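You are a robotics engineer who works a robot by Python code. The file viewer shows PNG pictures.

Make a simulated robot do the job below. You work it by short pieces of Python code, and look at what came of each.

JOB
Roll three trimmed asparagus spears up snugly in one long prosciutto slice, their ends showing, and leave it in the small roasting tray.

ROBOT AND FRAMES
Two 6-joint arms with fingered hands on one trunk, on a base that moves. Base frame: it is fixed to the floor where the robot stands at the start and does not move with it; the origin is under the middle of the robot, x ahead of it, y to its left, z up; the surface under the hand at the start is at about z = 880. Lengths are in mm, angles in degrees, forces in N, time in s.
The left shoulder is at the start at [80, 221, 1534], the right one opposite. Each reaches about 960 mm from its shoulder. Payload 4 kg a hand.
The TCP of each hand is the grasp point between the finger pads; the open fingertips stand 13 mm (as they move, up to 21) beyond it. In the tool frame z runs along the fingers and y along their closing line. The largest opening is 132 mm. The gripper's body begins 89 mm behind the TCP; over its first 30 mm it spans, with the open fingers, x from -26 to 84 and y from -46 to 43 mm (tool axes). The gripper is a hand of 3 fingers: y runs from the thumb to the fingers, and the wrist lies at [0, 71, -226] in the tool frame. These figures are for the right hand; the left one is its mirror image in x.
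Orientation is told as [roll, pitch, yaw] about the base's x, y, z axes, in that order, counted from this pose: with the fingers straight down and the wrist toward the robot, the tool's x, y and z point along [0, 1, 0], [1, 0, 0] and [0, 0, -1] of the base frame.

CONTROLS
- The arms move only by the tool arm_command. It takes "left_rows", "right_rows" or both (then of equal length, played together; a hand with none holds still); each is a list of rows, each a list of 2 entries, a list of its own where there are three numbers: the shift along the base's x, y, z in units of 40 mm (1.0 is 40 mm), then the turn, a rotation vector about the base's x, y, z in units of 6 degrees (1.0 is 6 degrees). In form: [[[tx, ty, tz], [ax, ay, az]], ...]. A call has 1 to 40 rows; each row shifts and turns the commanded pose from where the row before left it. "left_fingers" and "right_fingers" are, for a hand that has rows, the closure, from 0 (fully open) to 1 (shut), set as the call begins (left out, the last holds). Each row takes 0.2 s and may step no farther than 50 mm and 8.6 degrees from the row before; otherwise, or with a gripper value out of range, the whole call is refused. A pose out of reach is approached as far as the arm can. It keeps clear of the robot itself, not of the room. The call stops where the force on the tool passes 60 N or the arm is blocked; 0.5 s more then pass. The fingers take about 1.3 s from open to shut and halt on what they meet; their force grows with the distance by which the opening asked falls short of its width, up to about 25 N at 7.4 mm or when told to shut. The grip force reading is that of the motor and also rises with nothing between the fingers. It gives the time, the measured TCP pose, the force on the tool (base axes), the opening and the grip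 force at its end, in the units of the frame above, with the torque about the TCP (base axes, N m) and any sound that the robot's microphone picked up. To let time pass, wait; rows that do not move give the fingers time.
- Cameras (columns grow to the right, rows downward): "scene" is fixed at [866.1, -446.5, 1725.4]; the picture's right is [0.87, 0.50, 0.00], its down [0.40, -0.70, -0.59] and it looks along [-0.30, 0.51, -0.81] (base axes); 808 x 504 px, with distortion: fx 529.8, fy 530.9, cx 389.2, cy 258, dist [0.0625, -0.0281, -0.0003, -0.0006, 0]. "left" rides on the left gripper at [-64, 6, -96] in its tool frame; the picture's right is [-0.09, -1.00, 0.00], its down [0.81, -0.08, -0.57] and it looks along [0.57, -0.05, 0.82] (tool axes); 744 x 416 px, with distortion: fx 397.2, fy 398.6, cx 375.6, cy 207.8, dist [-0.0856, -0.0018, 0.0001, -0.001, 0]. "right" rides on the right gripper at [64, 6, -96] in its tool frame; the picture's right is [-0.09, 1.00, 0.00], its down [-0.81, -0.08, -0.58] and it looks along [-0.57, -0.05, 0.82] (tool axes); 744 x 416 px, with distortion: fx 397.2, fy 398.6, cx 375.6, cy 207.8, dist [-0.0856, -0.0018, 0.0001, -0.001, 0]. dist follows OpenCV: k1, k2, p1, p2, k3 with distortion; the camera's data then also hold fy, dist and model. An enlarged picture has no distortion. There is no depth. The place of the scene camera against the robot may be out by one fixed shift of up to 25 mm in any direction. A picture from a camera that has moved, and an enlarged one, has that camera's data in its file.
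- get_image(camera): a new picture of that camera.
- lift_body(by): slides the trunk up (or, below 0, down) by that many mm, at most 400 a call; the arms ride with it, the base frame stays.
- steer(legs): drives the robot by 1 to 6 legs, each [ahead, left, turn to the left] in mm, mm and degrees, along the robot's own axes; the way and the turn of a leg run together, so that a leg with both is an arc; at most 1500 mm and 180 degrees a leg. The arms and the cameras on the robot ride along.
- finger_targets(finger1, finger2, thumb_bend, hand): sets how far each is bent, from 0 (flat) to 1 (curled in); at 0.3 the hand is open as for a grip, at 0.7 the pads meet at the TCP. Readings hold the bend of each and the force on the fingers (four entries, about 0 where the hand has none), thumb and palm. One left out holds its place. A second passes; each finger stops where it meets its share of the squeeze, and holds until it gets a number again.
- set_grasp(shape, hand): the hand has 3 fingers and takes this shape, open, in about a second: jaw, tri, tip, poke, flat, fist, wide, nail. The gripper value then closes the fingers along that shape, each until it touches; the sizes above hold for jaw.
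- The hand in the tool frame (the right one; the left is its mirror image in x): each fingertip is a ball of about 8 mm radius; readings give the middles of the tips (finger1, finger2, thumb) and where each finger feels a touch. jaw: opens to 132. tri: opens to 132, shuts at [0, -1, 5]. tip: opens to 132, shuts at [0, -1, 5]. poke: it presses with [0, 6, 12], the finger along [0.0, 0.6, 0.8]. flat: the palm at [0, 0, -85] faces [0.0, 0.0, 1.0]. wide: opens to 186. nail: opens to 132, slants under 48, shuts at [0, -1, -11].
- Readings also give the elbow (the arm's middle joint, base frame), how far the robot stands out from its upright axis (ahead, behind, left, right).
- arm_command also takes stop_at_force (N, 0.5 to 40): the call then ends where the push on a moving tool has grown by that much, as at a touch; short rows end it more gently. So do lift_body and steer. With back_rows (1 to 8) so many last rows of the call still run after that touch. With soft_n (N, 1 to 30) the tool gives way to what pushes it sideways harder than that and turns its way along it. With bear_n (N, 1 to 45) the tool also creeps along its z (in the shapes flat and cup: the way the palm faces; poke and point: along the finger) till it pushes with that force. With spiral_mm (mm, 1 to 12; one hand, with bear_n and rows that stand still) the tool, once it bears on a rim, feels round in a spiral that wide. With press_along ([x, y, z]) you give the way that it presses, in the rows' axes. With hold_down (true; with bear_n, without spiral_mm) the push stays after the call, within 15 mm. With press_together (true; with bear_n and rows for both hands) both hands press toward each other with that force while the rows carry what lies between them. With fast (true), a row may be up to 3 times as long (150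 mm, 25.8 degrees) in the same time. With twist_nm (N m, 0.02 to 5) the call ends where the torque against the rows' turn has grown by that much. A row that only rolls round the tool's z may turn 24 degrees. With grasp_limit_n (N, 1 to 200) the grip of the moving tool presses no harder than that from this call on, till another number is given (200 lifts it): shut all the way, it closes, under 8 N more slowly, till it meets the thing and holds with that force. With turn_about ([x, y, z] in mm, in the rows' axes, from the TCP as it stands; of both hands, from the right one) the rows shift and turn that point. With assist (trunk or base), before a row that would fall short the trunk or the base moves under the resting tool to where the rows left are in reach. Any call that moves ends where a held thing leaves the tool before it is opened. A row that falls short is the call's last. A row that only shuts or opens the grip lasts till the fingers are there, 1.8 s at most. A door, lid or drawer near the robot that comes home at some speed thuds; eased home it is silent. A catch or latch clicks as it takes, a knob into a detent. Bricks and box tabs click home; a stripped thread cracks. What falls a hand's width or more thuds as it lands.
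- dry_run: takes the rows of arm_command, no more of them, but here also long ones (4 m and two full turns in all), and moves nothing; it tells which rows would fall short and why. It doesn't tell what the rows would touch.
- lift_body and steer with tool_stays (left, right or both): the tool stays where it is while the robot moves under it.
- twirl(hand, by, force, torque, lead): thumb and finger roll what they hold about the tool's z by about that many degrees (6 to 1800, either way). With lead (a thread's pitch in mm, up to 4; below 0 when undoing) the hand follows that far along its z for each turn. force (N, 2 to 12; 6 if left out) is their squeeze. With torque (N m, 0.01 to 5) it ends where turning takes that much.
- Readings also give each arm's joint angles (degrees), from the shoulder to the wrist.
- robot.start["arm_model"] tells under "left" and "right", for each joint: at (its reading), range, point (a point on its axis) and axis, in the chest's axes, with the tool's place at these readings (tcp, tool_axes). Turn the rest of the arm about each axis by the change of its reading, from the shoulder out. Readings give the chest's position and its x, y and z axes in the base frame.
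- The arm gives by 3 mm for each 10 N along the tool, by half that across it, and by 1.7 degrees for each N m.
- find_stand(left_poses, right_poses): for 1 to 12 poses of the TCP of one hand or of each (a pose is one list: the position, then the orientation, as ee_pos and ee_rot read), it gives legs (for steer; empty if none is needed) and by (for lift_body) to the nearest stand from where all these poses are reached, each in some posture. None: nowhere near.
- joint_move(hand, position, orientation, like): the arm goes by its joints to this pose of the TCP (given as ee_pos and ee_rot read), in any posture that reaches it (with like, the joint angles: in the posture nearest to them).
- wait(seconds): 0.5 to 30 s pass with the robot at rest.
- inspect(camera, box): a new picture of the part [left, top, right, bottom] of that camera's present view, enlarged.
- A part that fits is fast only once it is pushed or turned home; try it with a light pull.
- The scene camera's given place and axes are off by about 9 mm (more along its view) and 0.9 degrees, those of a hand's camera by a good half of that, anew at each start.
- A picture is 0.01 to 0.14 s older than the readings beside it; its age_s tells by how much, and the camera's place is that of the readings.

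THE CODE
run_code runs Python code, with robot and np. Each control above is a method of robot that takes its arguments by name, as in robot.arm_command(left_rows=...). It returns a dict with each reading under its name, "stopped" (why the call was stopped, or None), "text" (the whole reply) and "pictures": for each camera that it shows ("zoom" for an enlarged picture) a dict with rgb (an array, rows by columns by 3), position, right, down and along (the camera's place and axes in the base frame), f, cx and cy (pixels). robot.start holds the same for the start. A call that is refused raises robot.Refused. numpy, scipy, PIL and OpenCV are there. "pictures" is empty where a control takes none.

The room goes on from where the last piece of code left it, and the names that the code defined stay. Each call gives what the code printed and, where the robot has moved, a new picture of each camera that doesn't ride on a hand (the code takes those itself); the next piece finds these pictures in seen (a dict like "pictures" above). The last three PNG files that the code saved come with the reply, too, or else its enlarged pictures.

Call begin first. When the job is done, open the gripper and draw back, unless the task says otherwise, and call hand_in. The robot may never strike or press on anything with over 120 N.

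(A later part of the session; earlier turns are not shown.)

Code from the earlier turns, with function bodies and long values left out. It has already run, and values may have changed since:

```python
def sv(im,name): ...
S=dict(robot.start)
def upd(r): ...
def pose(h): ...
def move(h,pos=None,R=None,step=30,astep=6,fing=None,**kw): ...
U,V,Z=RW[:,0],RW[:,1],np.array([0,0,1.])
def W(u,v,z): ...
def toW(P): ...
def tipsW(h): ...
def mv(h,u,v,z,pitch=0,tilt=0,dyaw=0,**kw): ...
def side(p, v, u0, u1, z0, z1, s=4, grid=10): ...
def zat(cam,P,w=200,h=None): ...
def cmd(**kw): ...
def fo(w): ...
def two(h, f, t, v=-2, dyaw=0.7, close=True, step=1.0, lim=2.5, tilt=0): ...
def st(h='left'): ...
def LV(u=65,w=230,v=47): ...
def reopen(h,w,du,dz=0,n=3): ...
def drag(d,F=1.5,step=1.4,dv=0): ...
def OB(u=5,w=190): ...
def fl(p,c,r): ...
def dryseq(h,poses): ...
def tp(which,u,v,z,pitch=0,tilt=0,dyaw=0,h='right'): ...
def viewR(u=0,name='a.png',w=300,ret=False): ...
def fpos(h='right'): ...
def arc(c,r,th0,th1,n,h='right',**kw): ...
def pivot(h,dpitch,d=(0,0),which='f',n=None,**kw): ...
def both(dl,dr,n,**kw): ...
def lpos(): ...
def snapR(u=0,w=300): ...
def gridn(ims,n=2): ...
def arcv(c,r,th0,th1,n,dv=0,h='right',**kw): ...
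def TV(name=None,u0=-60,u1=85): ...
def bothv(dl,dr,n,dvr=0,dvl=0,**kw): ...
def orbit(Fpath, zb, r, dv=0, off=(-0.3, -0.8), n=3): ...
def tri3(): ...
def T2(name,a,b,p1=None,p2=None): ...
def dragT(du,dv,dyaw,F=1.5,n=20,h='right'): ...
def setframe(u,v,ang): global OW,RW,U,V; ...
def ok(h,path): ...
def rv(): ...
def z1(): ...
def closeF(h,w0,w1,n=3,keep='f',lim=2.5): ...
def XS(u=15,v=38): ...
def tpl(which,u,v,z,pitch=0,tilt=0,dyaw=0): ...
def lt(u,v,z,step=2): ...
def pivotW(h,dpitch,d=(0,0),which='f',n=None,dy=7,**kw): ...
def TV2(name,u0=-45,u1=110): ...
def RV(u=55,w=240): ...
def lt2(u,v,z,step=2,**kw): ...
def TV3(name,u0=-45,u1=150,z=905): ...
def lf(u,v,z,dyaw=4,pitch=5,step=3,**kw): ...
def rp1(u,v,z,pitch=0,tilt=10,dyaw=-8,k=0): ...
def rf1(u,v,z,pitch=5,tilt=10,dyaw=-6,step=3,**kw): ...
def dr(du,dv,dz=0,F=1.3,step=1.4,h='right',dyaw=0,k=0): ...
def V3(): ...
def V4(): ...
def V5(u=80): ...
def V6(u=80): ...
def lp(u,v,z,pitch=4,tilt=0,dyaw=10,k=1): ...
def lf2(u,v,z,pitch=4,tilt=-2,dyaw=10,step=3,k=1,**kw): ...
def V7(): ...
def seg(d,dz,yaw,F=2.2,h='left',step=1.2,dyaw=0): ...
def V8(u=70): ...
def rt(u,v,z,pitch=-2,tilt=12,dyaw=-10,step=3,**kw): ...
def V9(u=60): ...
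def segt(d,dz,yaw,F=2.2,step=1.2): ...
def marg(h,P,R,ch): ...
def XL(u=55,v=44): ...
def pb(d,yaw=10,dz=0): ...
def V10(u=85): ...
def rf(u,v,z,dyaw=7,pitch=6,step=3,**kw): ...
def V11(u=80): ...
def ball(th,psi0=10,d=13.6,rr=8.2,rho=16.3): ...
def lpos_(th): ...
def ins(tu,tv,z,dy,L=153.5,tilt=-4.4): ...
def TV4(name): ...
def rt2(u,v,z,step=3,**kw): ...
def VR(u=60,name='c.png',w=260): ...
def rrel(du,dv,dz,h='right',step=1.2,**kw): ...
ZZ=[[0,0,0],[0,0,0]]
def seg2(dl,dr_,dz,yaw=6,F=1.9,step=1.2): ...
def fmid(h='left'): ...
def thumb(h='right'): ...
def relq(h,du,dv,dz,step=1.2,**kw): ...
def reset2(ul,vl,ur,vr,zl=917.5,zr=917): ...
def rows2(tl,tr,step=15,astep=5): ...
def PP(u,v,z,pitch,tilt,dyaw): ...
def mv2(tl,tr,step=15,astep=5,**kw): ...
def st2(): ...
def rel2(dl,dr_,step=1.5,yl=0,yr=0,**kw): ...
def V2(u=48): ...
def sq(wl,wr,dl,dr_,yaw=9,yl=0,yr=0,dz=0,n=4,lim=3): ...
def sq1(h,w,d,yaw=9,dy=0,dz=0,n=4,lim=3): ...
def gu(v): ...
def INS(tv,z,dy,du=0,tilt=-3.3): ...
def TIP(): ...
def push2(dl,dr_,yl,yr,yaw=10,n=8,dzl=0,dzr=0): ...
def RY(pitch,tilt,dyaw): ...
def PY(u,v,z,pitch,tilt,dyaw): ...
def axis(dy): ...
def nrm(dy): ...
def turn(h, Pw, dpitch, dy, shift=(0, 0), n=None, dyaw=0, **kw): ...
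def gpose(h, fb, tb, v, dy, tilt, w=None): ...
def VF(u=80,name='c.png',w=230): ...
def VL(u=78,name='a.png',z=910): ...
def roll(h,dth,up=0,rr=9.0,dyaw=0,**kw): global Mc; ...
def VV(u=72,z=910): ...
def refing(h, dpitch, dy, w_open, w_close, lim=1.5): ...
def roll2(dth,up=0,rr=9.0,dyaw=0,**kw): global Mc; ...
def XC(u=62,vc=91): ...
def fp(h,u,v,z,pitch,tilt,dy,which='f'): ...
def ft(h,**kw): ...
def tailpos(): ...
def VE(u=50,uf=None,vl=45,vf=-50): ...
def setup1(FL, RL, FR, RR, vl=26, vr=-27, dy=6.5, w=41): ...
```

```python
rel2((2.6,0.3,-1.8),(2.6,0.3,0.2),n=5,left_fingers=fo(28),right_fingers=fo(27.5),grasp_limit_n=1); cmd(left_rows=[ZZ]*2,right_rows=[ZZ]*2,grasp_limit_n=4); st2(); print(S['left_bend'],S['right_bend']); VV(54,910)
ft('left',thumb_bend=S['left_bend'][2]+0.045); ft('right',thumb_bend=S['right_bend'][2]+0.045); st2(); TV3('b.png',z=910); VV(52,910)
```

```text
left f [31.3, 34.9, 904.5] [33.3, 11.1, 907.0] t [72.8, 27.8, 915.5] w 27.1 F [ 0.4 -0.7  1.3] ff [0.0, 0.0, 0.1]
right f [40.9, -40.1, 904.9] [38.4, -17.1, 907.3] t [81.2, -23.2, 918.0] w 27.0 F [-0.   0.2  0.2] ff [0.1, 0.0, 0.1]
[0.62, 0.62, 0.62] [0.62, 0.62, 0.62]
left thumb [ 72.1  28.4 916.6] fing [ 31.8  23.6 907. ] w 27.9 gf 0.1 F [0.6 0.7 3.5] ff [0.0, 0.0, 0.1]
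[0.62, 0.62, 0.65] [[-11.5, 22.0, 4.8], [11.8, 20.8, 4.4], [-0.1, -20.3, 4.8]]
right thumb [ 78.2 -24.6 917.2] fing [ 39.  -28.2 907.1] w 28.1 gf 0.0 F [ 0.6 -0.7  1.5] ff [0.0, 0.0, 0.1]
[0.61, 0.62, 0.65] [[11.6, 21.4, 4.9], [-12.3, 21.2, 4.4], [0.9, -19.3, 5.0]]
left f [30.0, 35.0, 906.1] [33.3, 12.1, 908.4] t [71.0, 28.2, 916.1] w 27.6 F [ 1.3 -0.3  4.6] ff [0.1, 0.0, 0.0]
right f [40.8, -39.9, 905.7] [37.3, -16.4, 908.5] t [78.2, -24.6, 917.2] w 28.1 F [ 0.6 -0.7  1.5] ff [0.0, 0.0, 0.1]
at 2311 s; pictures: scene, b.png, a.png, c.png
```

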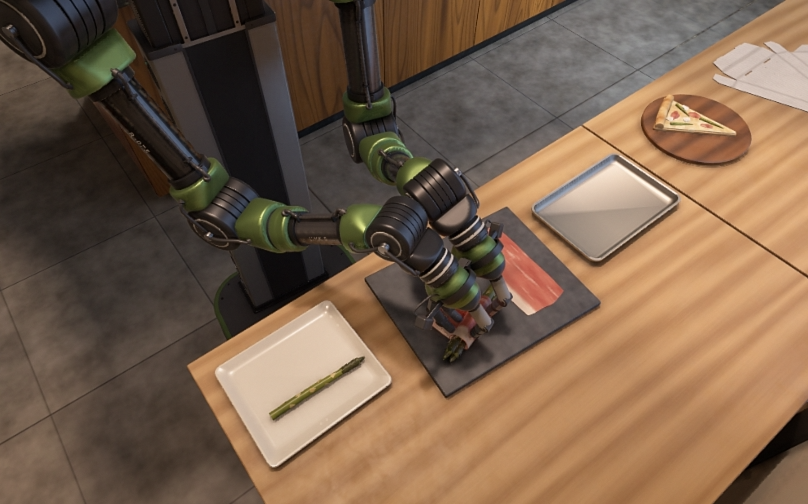

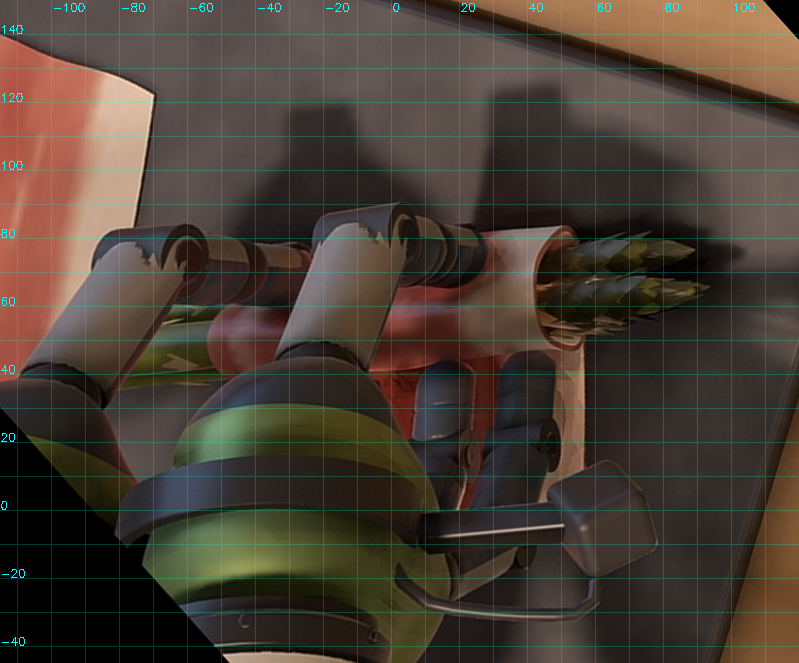

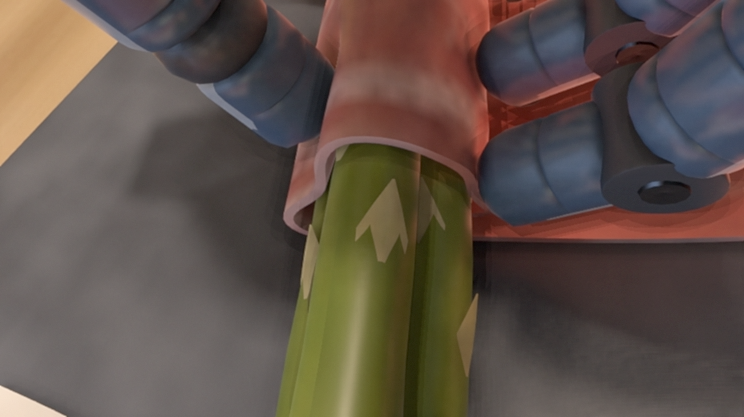

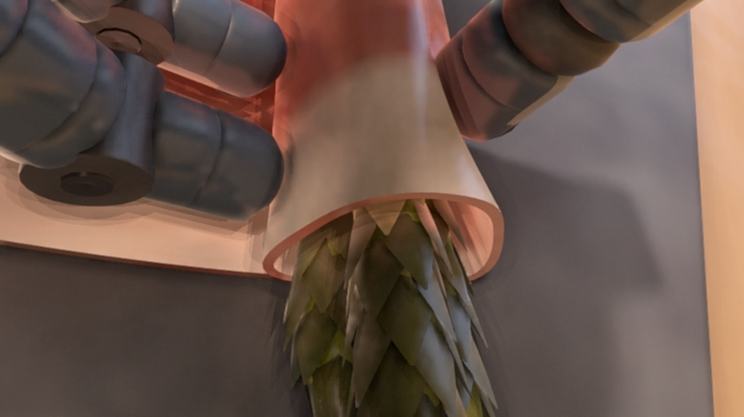

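```python
import inspect as _i
st2()
VV(58,910)
```

```text
left f [30.0, 35.0, 906.1] [33.3, 12.1, 908.4] t [71.0, 28.2, 916.1] w 27.6 F [ 1.3 -0.3  4.6] ff [0.1, 0.0, 0.0]
right f [40.8, -39.9, 905.7] [37.3, -16.4, 908.5] t [78.2, -24.6, 917.2] w 28.1 F [ 0.6 -0.7  1.5] ff [0.0, 0.0, 0.1]
at 2311 s; pictures: a.png, c.png
```

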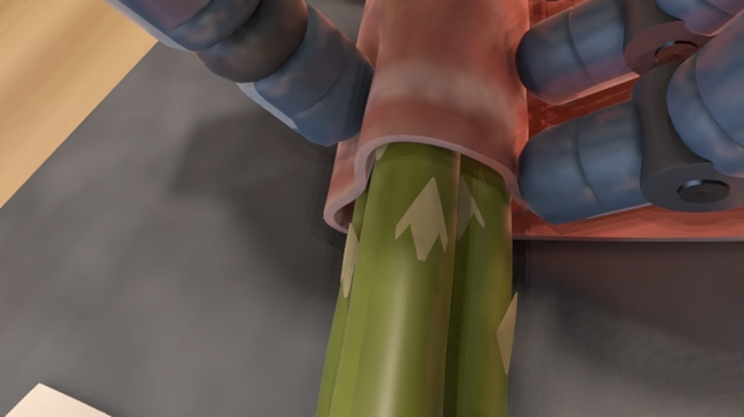

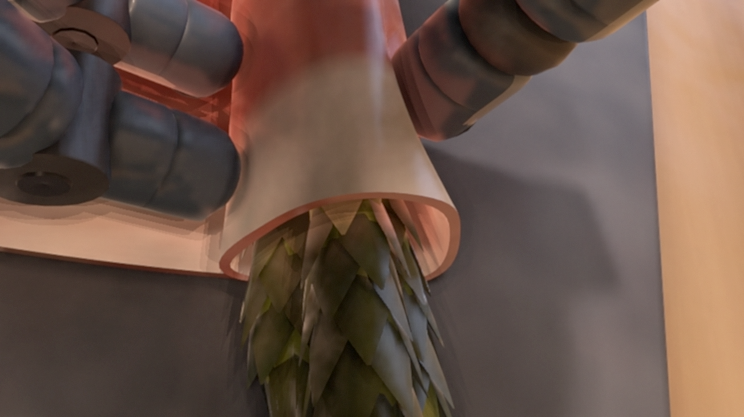

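```python
dyr=6.5
def piv2(dth,Pw,up=0,fw=0,**kw):
    n=max(2,int(np.ceil(abs(dth)/1.5)))
    d=-nrm(dyr)*fw+Z*up; rows=[[list(d/n/40),list((-axis(dyr)*dth)/n/6)]]*n
    r=cmd(left_rows=rows,right_rows=rows,turn_about=list(W(*Pw)-pose('right')[0]),**kw); st2(); print(S['left_finger_force'],S['right_finger_force'],S['left_bend'],S['right_bend']); return r
piv2(6,(35,0,906))
VV(56,910)
```

```text
left f [30.9, 33.6, 904.5] [33.9, 10.6, 907.0] t [69.7, 27.0, 918.7] w 26.9 F [0.6 0.2 0.7] ff [0.1, 0.0, 0.0]
right f [40.0, -40.9, 904.7] [36.3, -17.5, 907.5] t [74.3, -24.8, 920.6] w 25.9 F [-0.6 -1.7  0. ] ff [0.1, 0.1, 0.1]
0.1 0.1 [0.62, 0.62, 0.65] [0.61, 0.62, 0.66]
at 2312 s; pictures: scene, a.png, c.png
```

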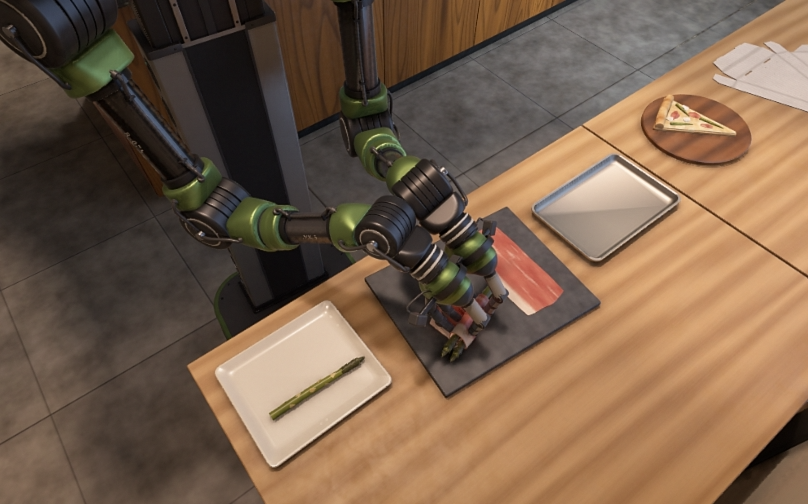

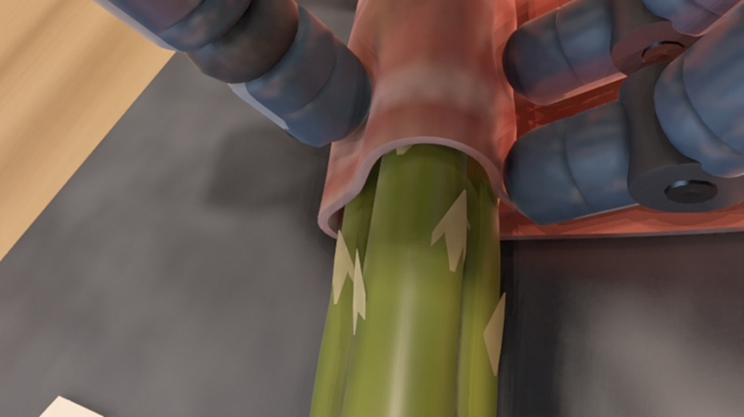

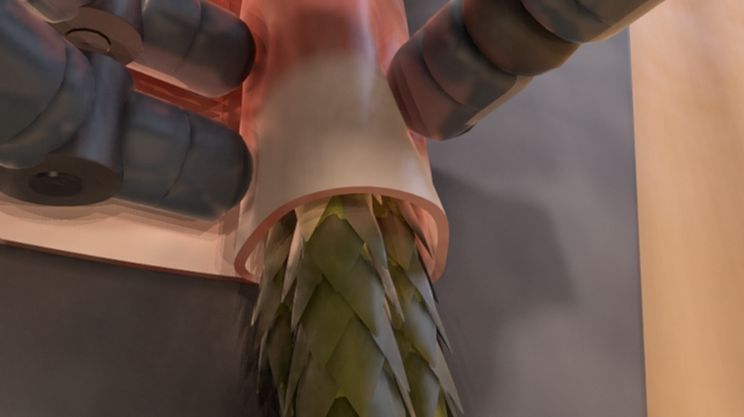

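```python
ft('left',thumb_bend=0.69); ft('right',thumb_bend=0.69)
cmd(left_rows=[ZZ]*3,right_rows=[ZZ]*3); st2(); print(S['left_finger_force'],S['right_finger_force'],S['left_bend'],S['right_bend'])
VV(54,910)
```

```text
left thumb [ 69.9  27.  918.6] fing [ 32.6  22.1 905.6] w 26.9 gf 0.0 F [0.1 1.4 1. ] ff [0.0, 0.1, 0.0]
[0.62, 0.62, 0.65] [[-11.5, 22.0, 4.8], [11.8, 20.8, 4.4], [-0.6, -18.4, 4.9]]
right thumb [ 72.1 -25.5 919.2] fing [ 38.1 -29.3 905.5] w 24.0 gf 0.1 F [-0.5 -1.5  1.7] ff [0.1, 0.0, 0.0]
[0.61, 0.61, 0.68] [[11.9, 23.0, 6.5], [-12.3, 21.2, 4.4], [0.1, -14.7, 4.9]]
left f [31.0, 33.5, 904.6] [34.0, 10.5, 907.1] t [69.8, 26.9, 918.8] w 26.2 F [-1.2  0.5  1.7] ff [0.1, 0.1, 0.0]
right f [39.5, -41.2, 903.0] [36.6, -17.5, 907.9] t [72.0, -25.5, 919.1] w 23.9 F [ 0.4 -0.7  1.4] ff [0.0, 0.0, 0.0]
0.0 0.0 [0.62, 0.62, 0.66] [0.61, 0.61, 0.68]
at 2314 s; pictures: scene, a.png, c.png
```

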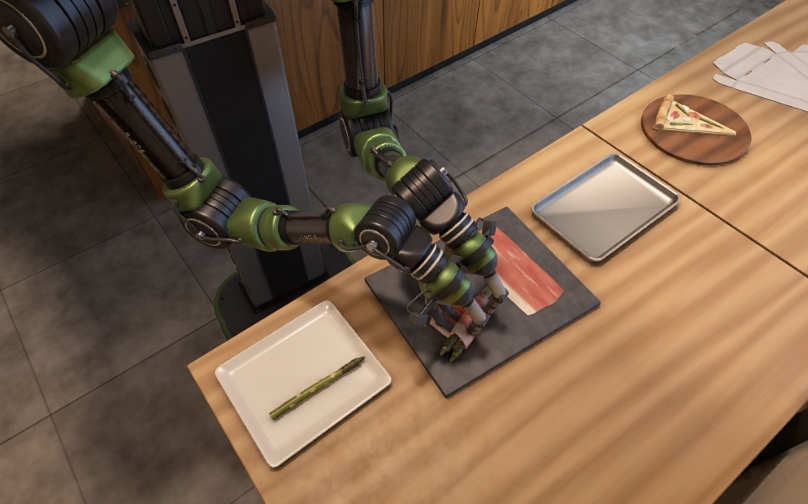

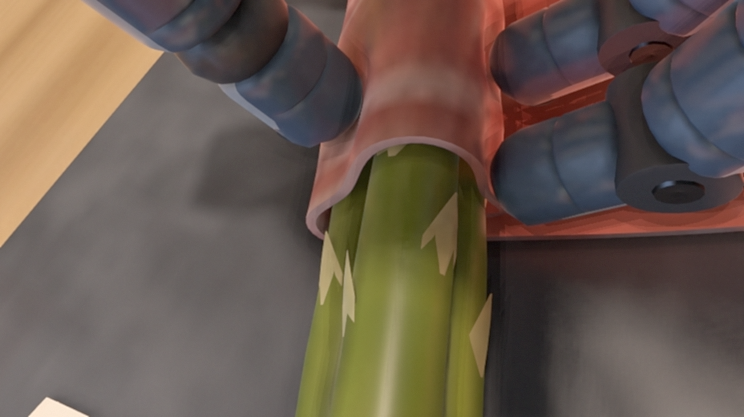

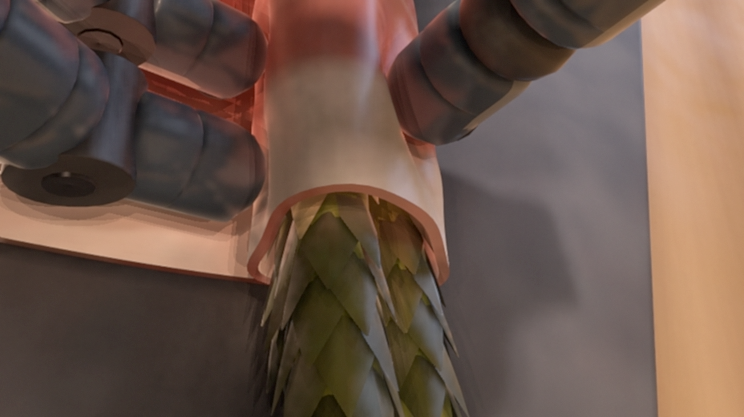

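```python
piv2(6,(50,0,903),up=2.5,fw=0.5)
cmd(left_rows=[ZZ]*3,right_rows=[ZZ]*3); st2(); print(S['left_finger_force'],S['right_finger_force'],S['left_bend'],S['right_bend'])
VV(52,910)
```

```text
left f [30.6, 34.3, 906.2] [32.6, 11.8, 907.4] t [64.1, 26.6, 922.9] w 22.6 F [-0.3 -0.6 -0.2] ff [0.0, 0.0, 0.1]
right f [39.2, -40.6, 903.6] [35.6, -17.1, 906.4] t [68.8, -25.3, 922.3] w 22.8 F [0.7 0.4 0.1] ff [0.0, 0.1, 0.0]
0.0 0.1 [0.62, 0.62, 0.68] [0.61, 0.61, 0.69]
left f [30.4, 34.3, 906.1] [32.4, 11.9, 907.4] t [63.9, 26.6, 922.8] w 22.5 F [-0.5 -0.5 -0.5] ff [0.1, 0.1, 0.0]
right f [39.1, -40.7, 903.6] [35.5, -17.2, 906.4] t [68.7, -25.4, 922.3] w 22.7 F [-0.1  1.6 -0.7] ff [0.0, 0.1, 0.1]
0.1 0.1 [0.62, 0.62, 0.68] [0.61, 0.61, 0.69]
at 2316 s; pictures: scene, a.png, c.png
```

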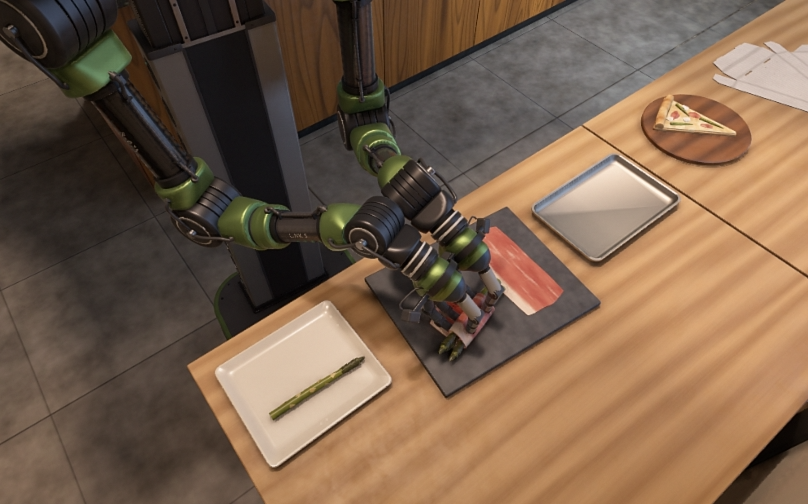

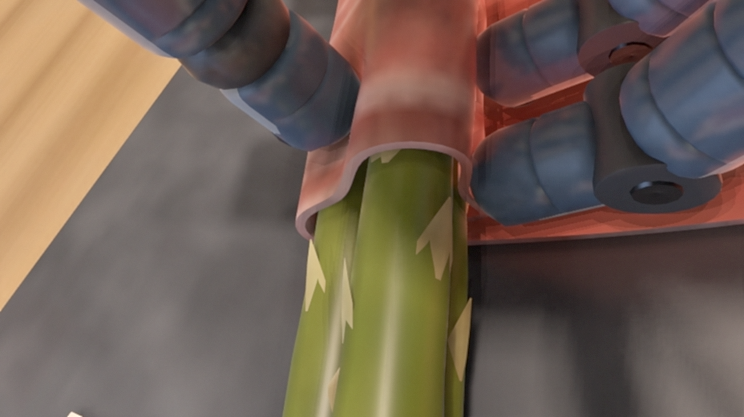

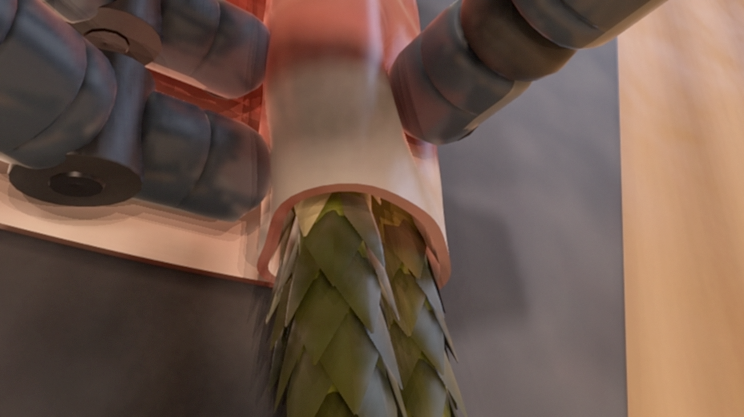

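```python
rel2((0,0,-0.5),(0,0,0.6),n=1)
ft('left',thumb_bend=0.715); ft('right',thumb_bend=0.72)
cmd(left_rows=[ZZ]*4,right_rows=[ZZ]*4); st2(); print(S['left_finger_force'],S['right_finger_force'],S['left_bend'],S['right_bend'])
VV(50,910)
```

```text
left thumb [ 61.9  26.2 921.2] fing [ 31.1  23.1 906.4] w 21.4 gf 0.0 F [ 0.2 -2.   1.9] ff [0.0, 0.0, 0.0]
[0.61, 0.62, 0.69] [[-11.5, 22.0, 4.8], [11.1, 22.0, 5.1], [0.2, -12.3, 5.1]]
right thumb [ 65.6 -25.4 923.9] fing [ 36.8 -29.2 906.5] w 21.1 gf 0.1 F [-0.4  1.  -0.6] ff [0.0, 0.1, 0.0]
[0.61, 0.6, 0.69] [[11.9, 23.0, 6.5], [-12.1, 23.2, 6.4], [-0.6, -10.7, 4.2]]
left f [29.6, 34.6, 904.5] [32.1, 10.5, 905.5] t [61.4, 26.4, 919.9] w 21.1 F [ 0.5 -0.9  1.6] ff [0.1, 0.0, 0.0]
right f [38.4, -41.2, 905.1] [33.7, -18.3, 908.4] t [64.9, -26.7, 924.8] w 20.7 F [ 0.3  0.7 -0.8] ff [0.0, 0.0, 0.0]
0.1 0.0 [0.61, 0.61, 0.69] [0.6, 0.6, 0.7]
at 2320 s; pictures: scene, a.png, c.png
```

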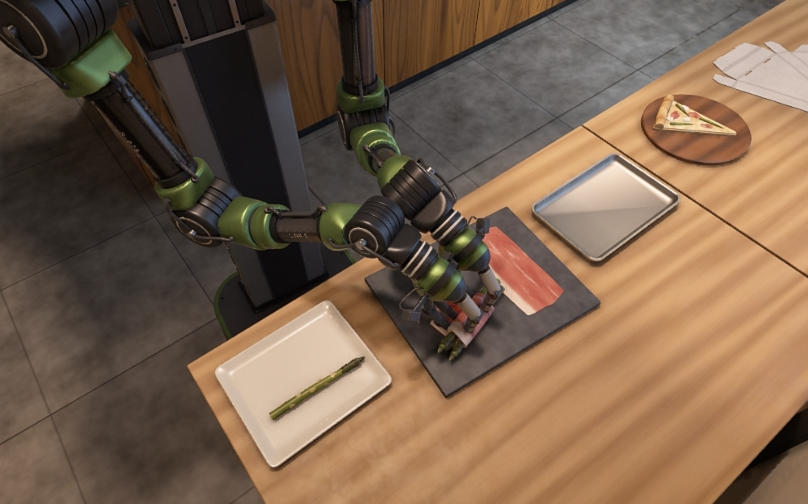

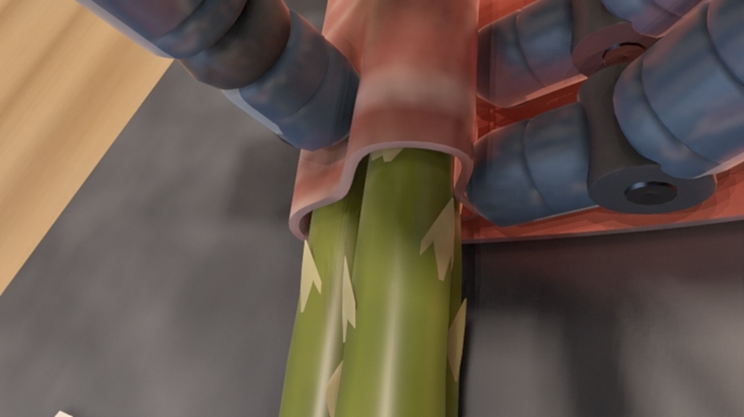

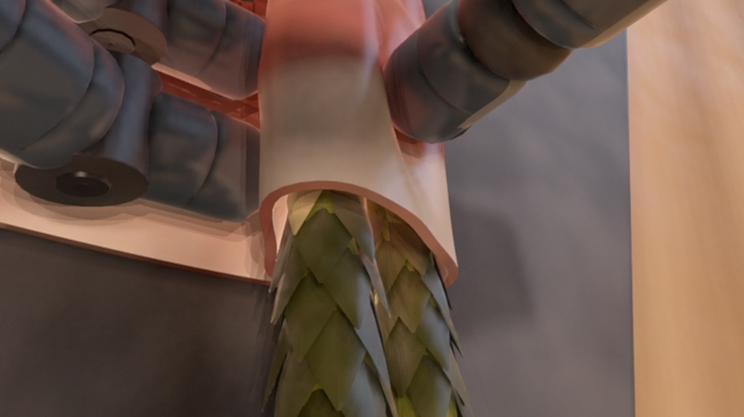

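```python
def backoff(h,dp1,dw,dp2):
    b=S[h+'_bend']
    turn(h,thumb(h),dp1,dyr)
    if dw:
        upd(robot.finger_targets(hand=h,finger1=b[0]-dw/166,finger2=b[1]-dw/166))
    if dp2: turn(h,thumb(h),dp2,dyr)
    st(h)
backoff('left',6,5,6); backoff('right',6,5,6)
st2(); print(S['left_bend'],S['right_bend'])
VV(48,910)
```

```text
NOTE: ['stopped in row 2 (left hand): the held thing left the tool; the commanded pose is now the measured one']
left thumb [ 59.7  24.9 920.3] fing [ 23.8  21.7 907.3] w 25.3 gf 0.1 F [1.1 1.1 1.1] ff [0.0, 0.0, 0.0]
right thumb [ 61.3 -27.  923.1] fing [ 25.8 -30.9 911.1] w 24.6 gf 0.0 F [0.5 0.4 0.1] ff [0.0, 0.1, 0.1]
left f [23.2, 34.0, 906.1] [24.6, 9.1, 908.3] t [58.6, 25.5, 920.4] w 24.4 F [-0.2  0.2  0.2] ff [0.0, 0.0, 0.0]
right f [26.9, -42.5, 910.0] [24.6, -19.2, 912.2] t [61.3, -27.0, 923.1] w 24.6 F [0.5 0.4 0.1] ff [0.0, 0.1, 0.1]
[0.57, 0.57, 0.71] [0.56, 0.56, 0.71]
at 2327 s; pictures: scene, a.png, c.png
```

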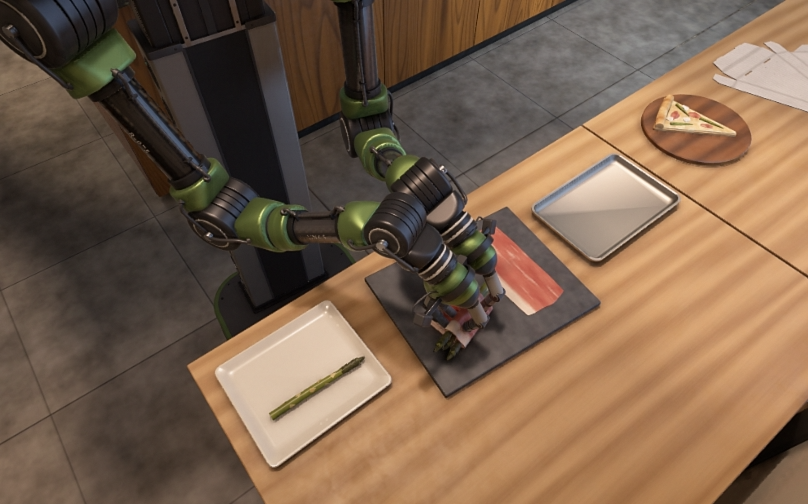

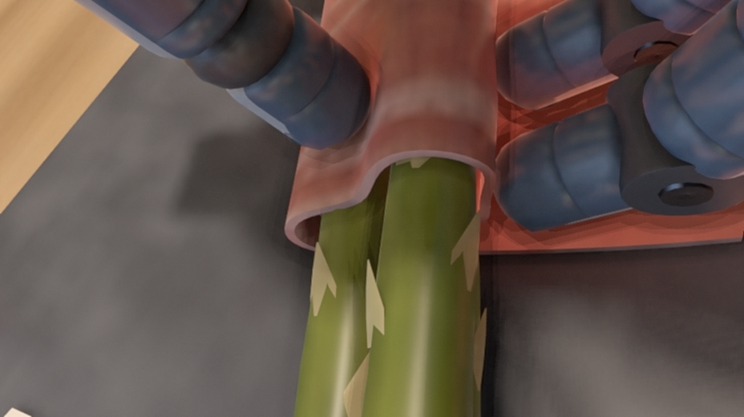

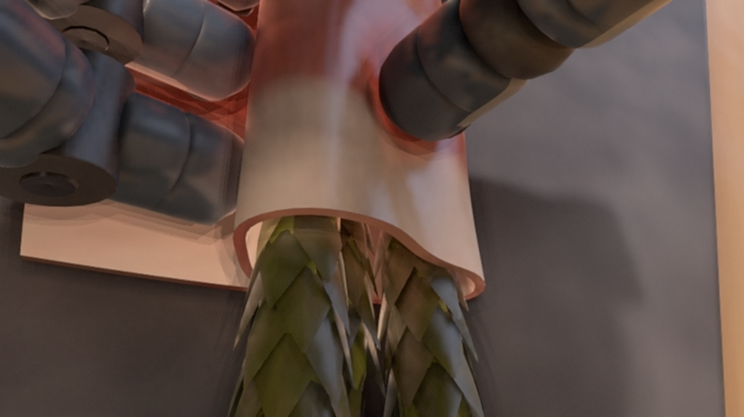

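```python
turn('left',thumb('left'),8,dyr)
r=cmd(left_rows=[[list((Z*2+nrm(dyr)*1.0)/40),[0,0,0]]]*3+[[list((Z*4)/40),[0,0,0]]]*4,left_fingers=fo(52))
st2()
VV(48,910)
```

```text
left f [19.6, 34.6, 932.1] [21.8, 10.8, 933.5] t [89.4, 30.3, 948.4] w 52.7 F [ 0.1 -0.3  0.5] ff [0.0, 0.0, 0.1]
right f [26.9, -42.5, 910.2] [24.6, -19.2, 912.4] t [61.3, -27.0, 923.3] w 24.4 F [-0.4  1.  -0.4] ff [0.1, 0.1, 0.0]
at 2330 s; pictures: scene, a.png, c.png
```

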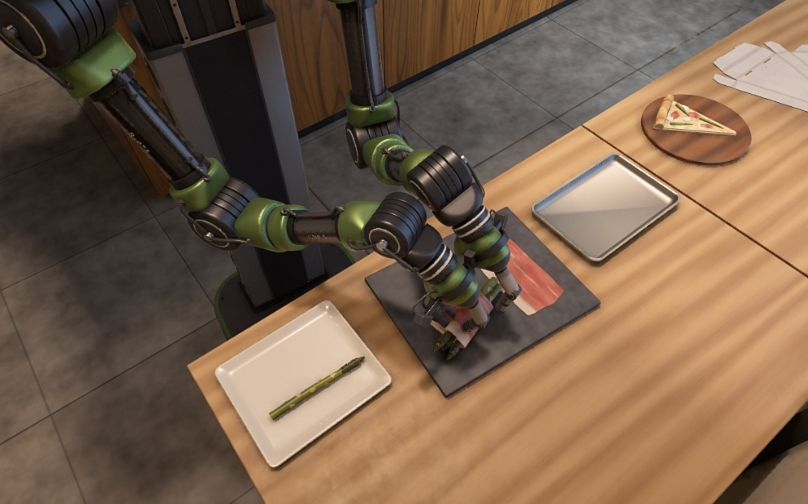

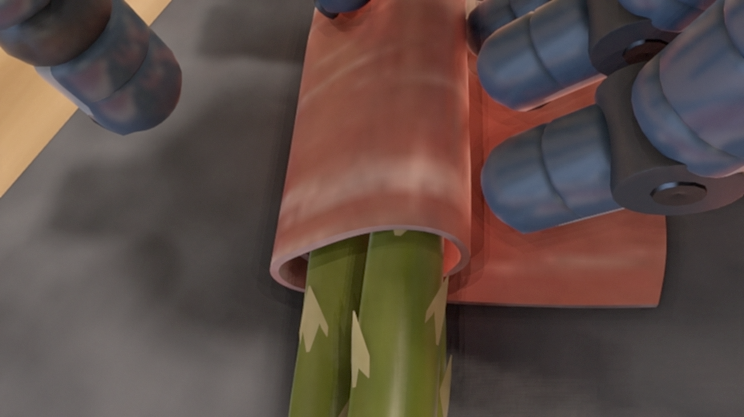

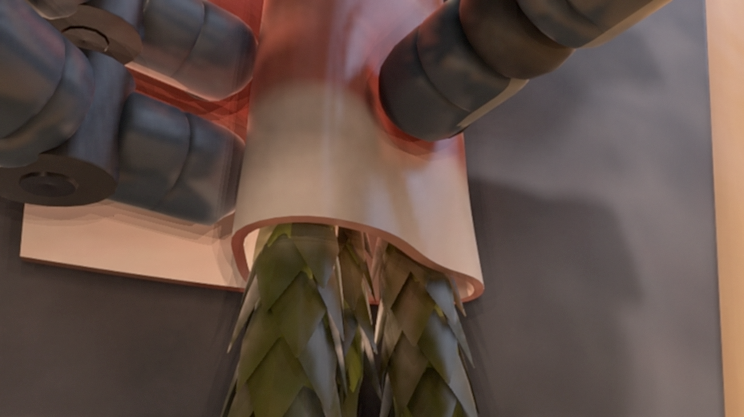

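```python
mv('left',45,70,975,0,-15,9); mv('left',30,160,975,0,-42,9,fing=0); mv('left',30,160,930,0,-42,9)
sv(XL(46,46),'a.png'); XC(50,92)
```

```text
at 2334 s; pictures: scene, a.png, c.png
```

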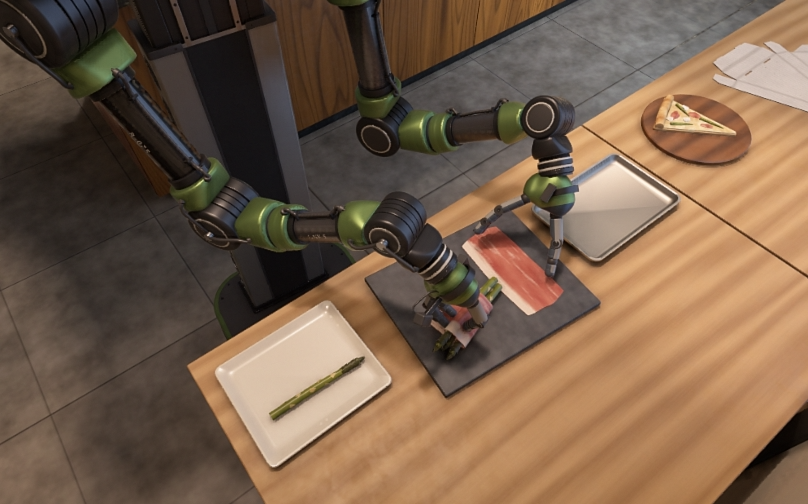

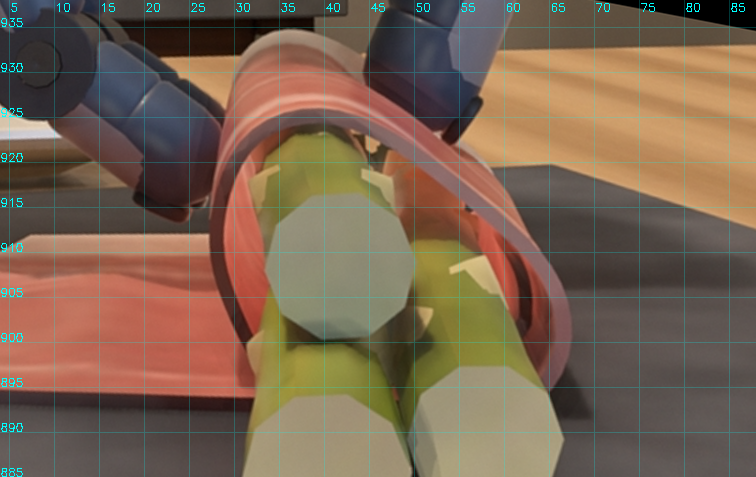

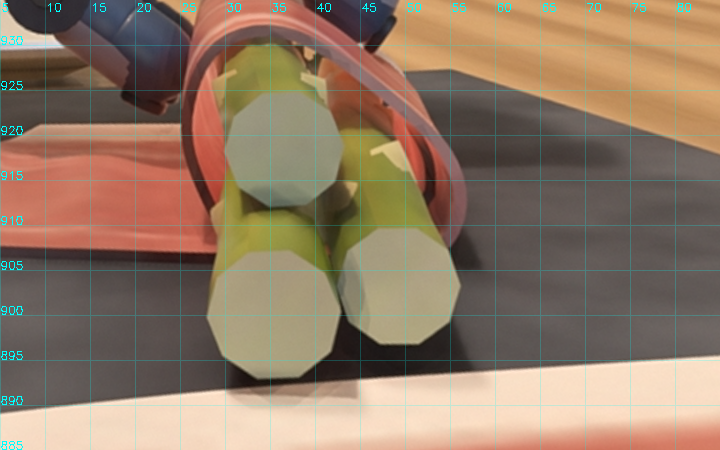

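```python
mv('left',30,160,975,0,-42,9); mv('left',60,60,975,3,-10,6.5,fing=fo(52))
cmd(left_rows=[ZZ]*3)
move('left',*fp('left',42.5,25,950,3,-5,6.5),step=8,astep=5,stop_at_force=3)
move('left',*fp('left',42.5,25,938,3,-5,6.5),step=3,astep=5,stop_at_force=2.5)
st2()
r=cmd(left_rows=[ZZ]*7,bear_n=1.2,press_along=[0,0,-1]); st2()
VV(46,912)
```

```text
left f [40.7, 36.8, 936.7] [42.8, 13.0, 938.7] t [111.7, 32.4, 935.5] w 52.6 F [ 0.1 -0.3 -0.2] ff [0.0, 0.1, 0.1]
right f [28.3, -40.1, 910.4] [25.9, -16.8, 912.6] t [62.7, -24.6, 923.5] w 24.4 F [0.4 0.3 0.1] ff [0.1, 0.1, 0.1]
left f [41.2, 36.3, 934.4] [43.3, 12.5, 936.4] t [112.2, 31.9, 933.2] w 52.6 F [-0.3  0.1  0.8] ff [0.0, 0.1, 0.0]
right f [28.2, -40.0, 910.5] [25.8, -16.7, 912.7] t [62.5, -24.5, 923.6] w 24.4 F [-0.1 -0.2 -1. ] ff [0.1, 0.0, 0.0]
at 2343 s; pictures: scene, a.png, c.png
```

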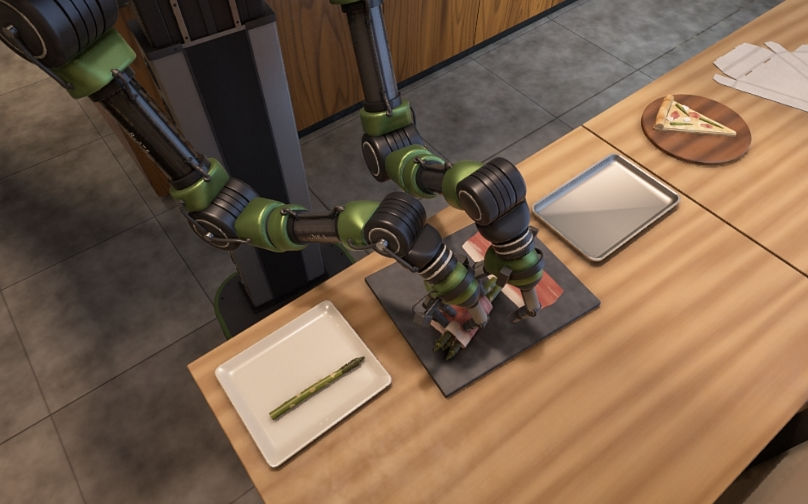

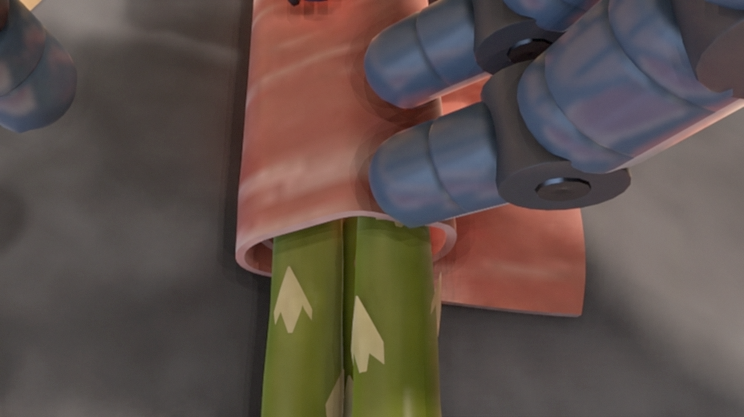

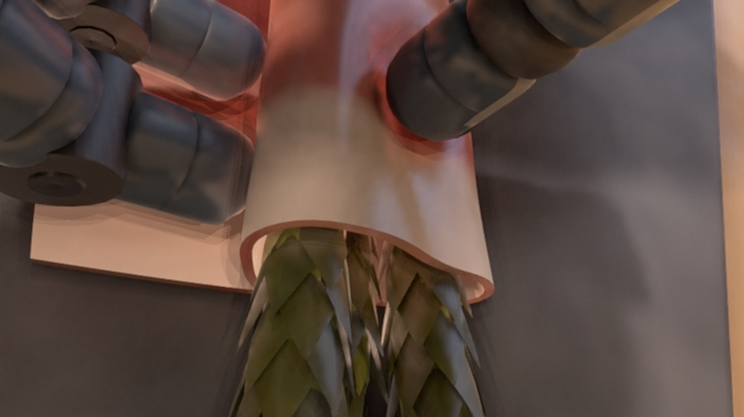

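```python
turn('right',thumb('right'),4,dyr,shift=(-0.5,0.5))
r=cmd(right_rows=[[list((Z*2+nrm(dyr)*0.5)/40),[0,0,0]]]*3+[[list((Z*5)/40),[0,0,0]]]*5,right_fingers=fo(52))
st2()
move('right',*fp('right',46,-27,946,3,5,6.5),step=4,astep=3,stop_at_force=3)
st2()
VV(46,912)
```

```text
left f [40.4, 36.3, 932.9] [43.5, 12.3, 936.2] t [112.4, 31.7, 933.1] w 52.8 F [ 0.3 -0.3  1.2] ff [0.0, 0.0, 0.0]
right f [24.7, -43.0, 944.7] [20.5, -19.6, 947.3] t [89.7, -22.9, 959.5] w 52.6 F [ 0.6 -1.1  0.2] ff [0.1, 0.0, 0.0]
left f [41.4, 36.9, 934.0] [43.4, 12.5, 936.2] t [112.3, 31.9, 933.1] w 52.6 F [ 0.  -0.6  1.3] ff [0.0, 0.0, 0.0]
right f [47.6, -39.6, 944.8] [44.4, -16.0, 947.5] t [114.4, -20.2, 942.8] w 52.6 F [-0.6 -0.4 -0.1] ff [0.0, 0.0, 0.0]
at 2348 s; pictures: scene, a.png, c.png
```

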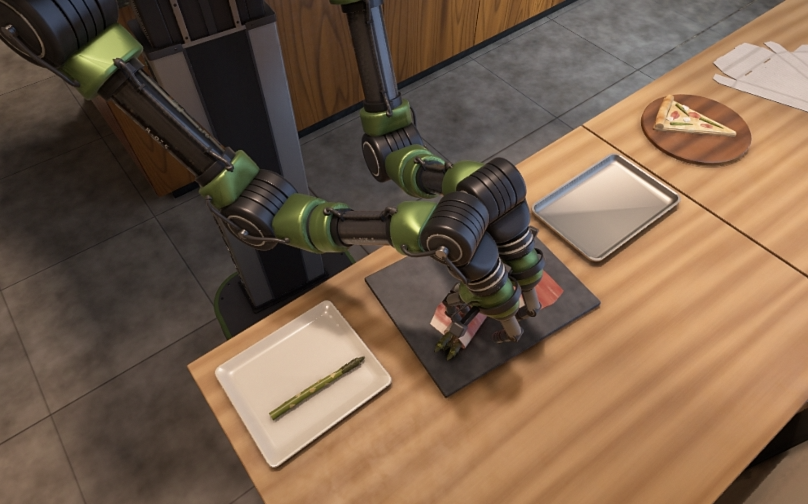

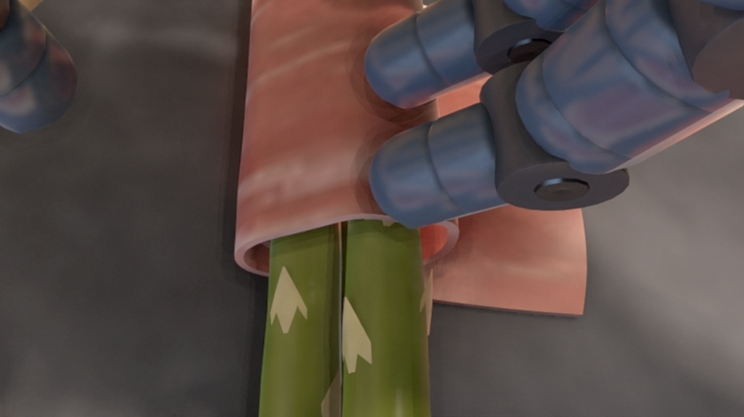

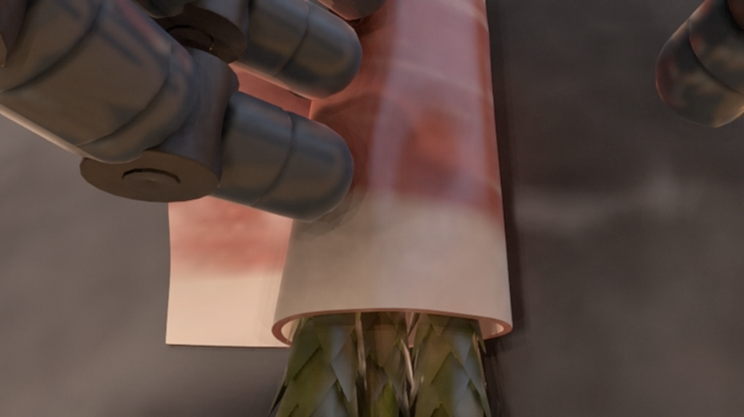

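```python
relq('right',0,0,-8,2,stop_at_force=2)
r=cmd(left_rows=[ZZ]*8,right_rows=[ZZ]*8,bear_n=1.2,press_along=[0,0,-1]); st2()
def seg3(dl,dr_,dzl,dzr=None,yaw=6.5,F=1.3,step=1.2):
    dzr=dzl if dzr is None else dzr
    a=np.radians(yaw); n=max(2,int(np.ceil(max(dl,dr_)/step)))
    f=lambda d,dz:[[list((-U*d*np.cos(a)-V*d*np.sin(a)+Z*dz)/n/40),[0,0,0]]]*n
    r=cmd(left_rows=f(dl,dzl),right_rows=f(dr_,dzr),bear_n=F,press_along=[0,0,-1]); st2()
VV(46,912)
```

```text
left f [41.4, 36.5, 933.8] [43.4, 12.1, 936.1] t [112.3, 31.5, 932.8] w 53.2 F [0.7 0.7 1.8] ff [0.1, 0.0, 0.0]
right f [48.6, -39.0, 932.9] [45.4, -15.5, 935.6] t [115.5, -19.7, 930.9] w 52.7 F [-0.2  0.2  1.1] ff [0.0, 0.1, 0.0]
at 2352 s; pictures: scene, a.png, c.png
```

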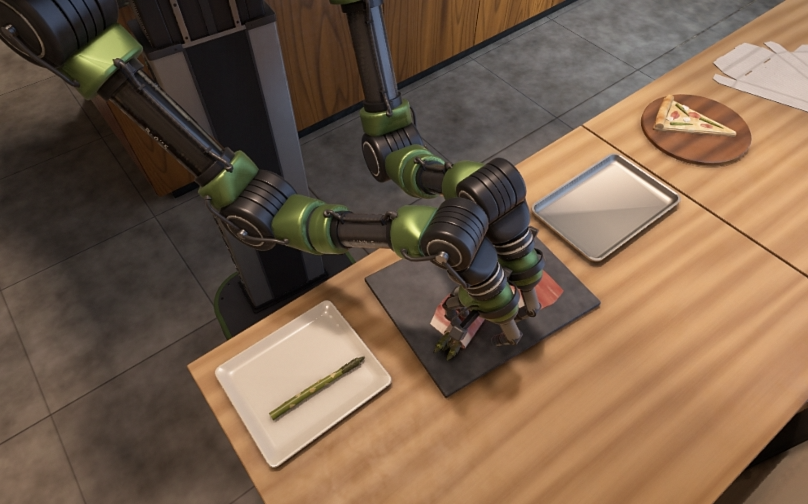

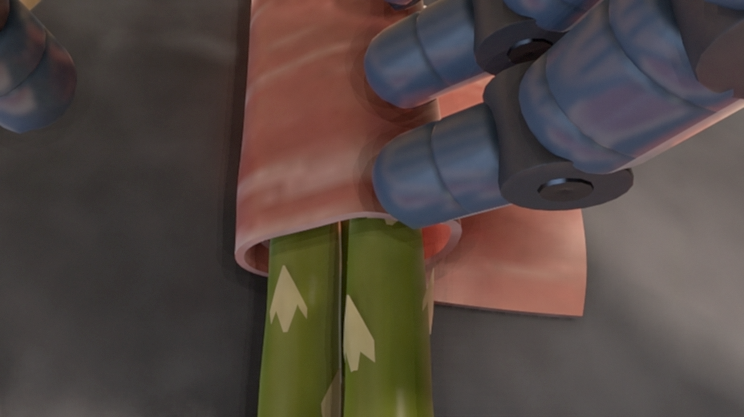

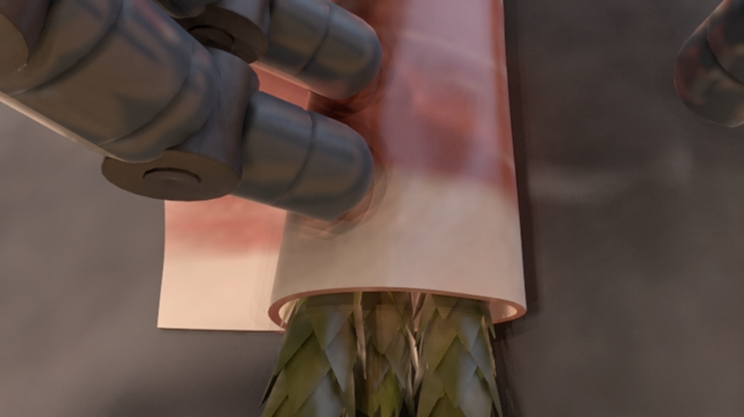

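```python
seg3(8,5,-0.5,-1.0)
VV(42,912)
```

```text
left f [32.7, 37.4, 934.1] [34.7, 13.0, 936.3] t [103.6, 32.4, 933.2] w 53.2 F [-0.   0.2  1.2] ff [0.1, 0.0, 0.0]
right f [42.7, -39.5, 932.1] [40.6, -16.0, 934.9] t [110.7, -20.2, 930.3] w 52.9 F [-0.3  0.   0.9] ff [0.0, 0.1, 0.0]
at 2354 s; pictures: scene, a.png, c.png
```

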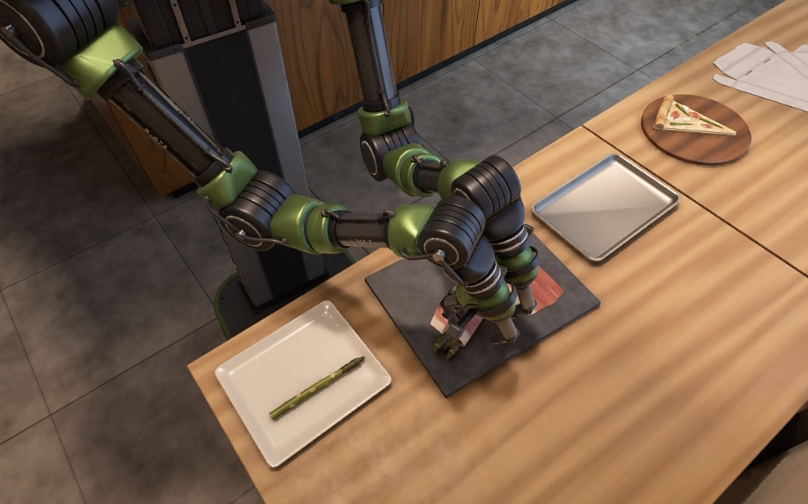

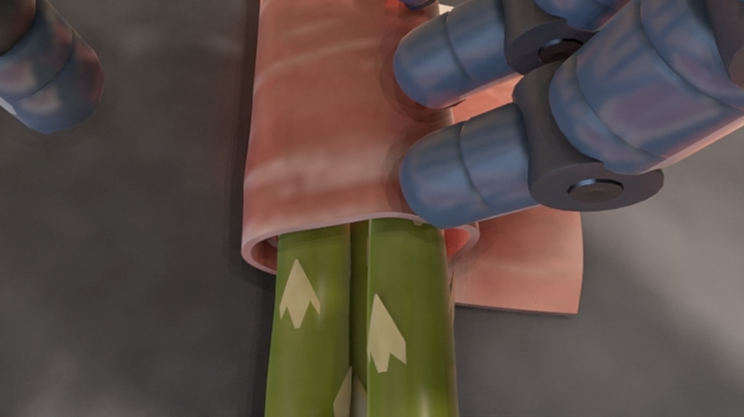

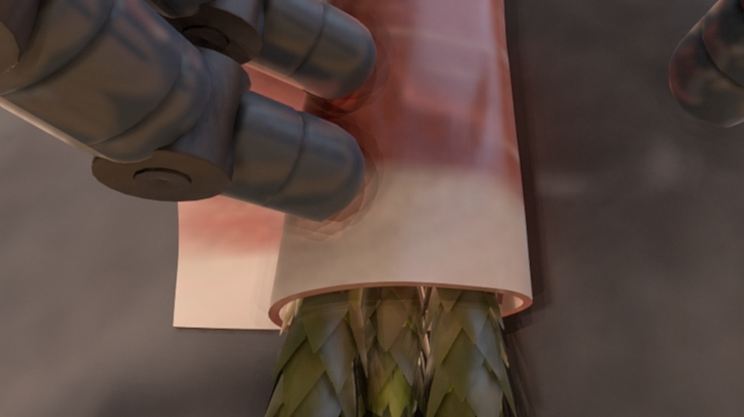

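```python
seg3(7,6,-2,-2.5)
VV(38,912)
```

```text
left f [23.8, 34.8, 932.7] [27.7, 11.1, 934.5] t [96.5, 30.5, 931.4] w 53.6 F [-0.1 -0.1  0.9] ff [0.0, 0.1, 0.0]
right f [38.2, -40.2, 928.7] [34.7, -16.7, 931.4] t [104.8, -20.9, 926.7] w 52.5 F [-0.9  0.6  0.9] ff [0.0, 0.0, 0.1]
at 2355 s; pictures: scene, a.png, c.png
```

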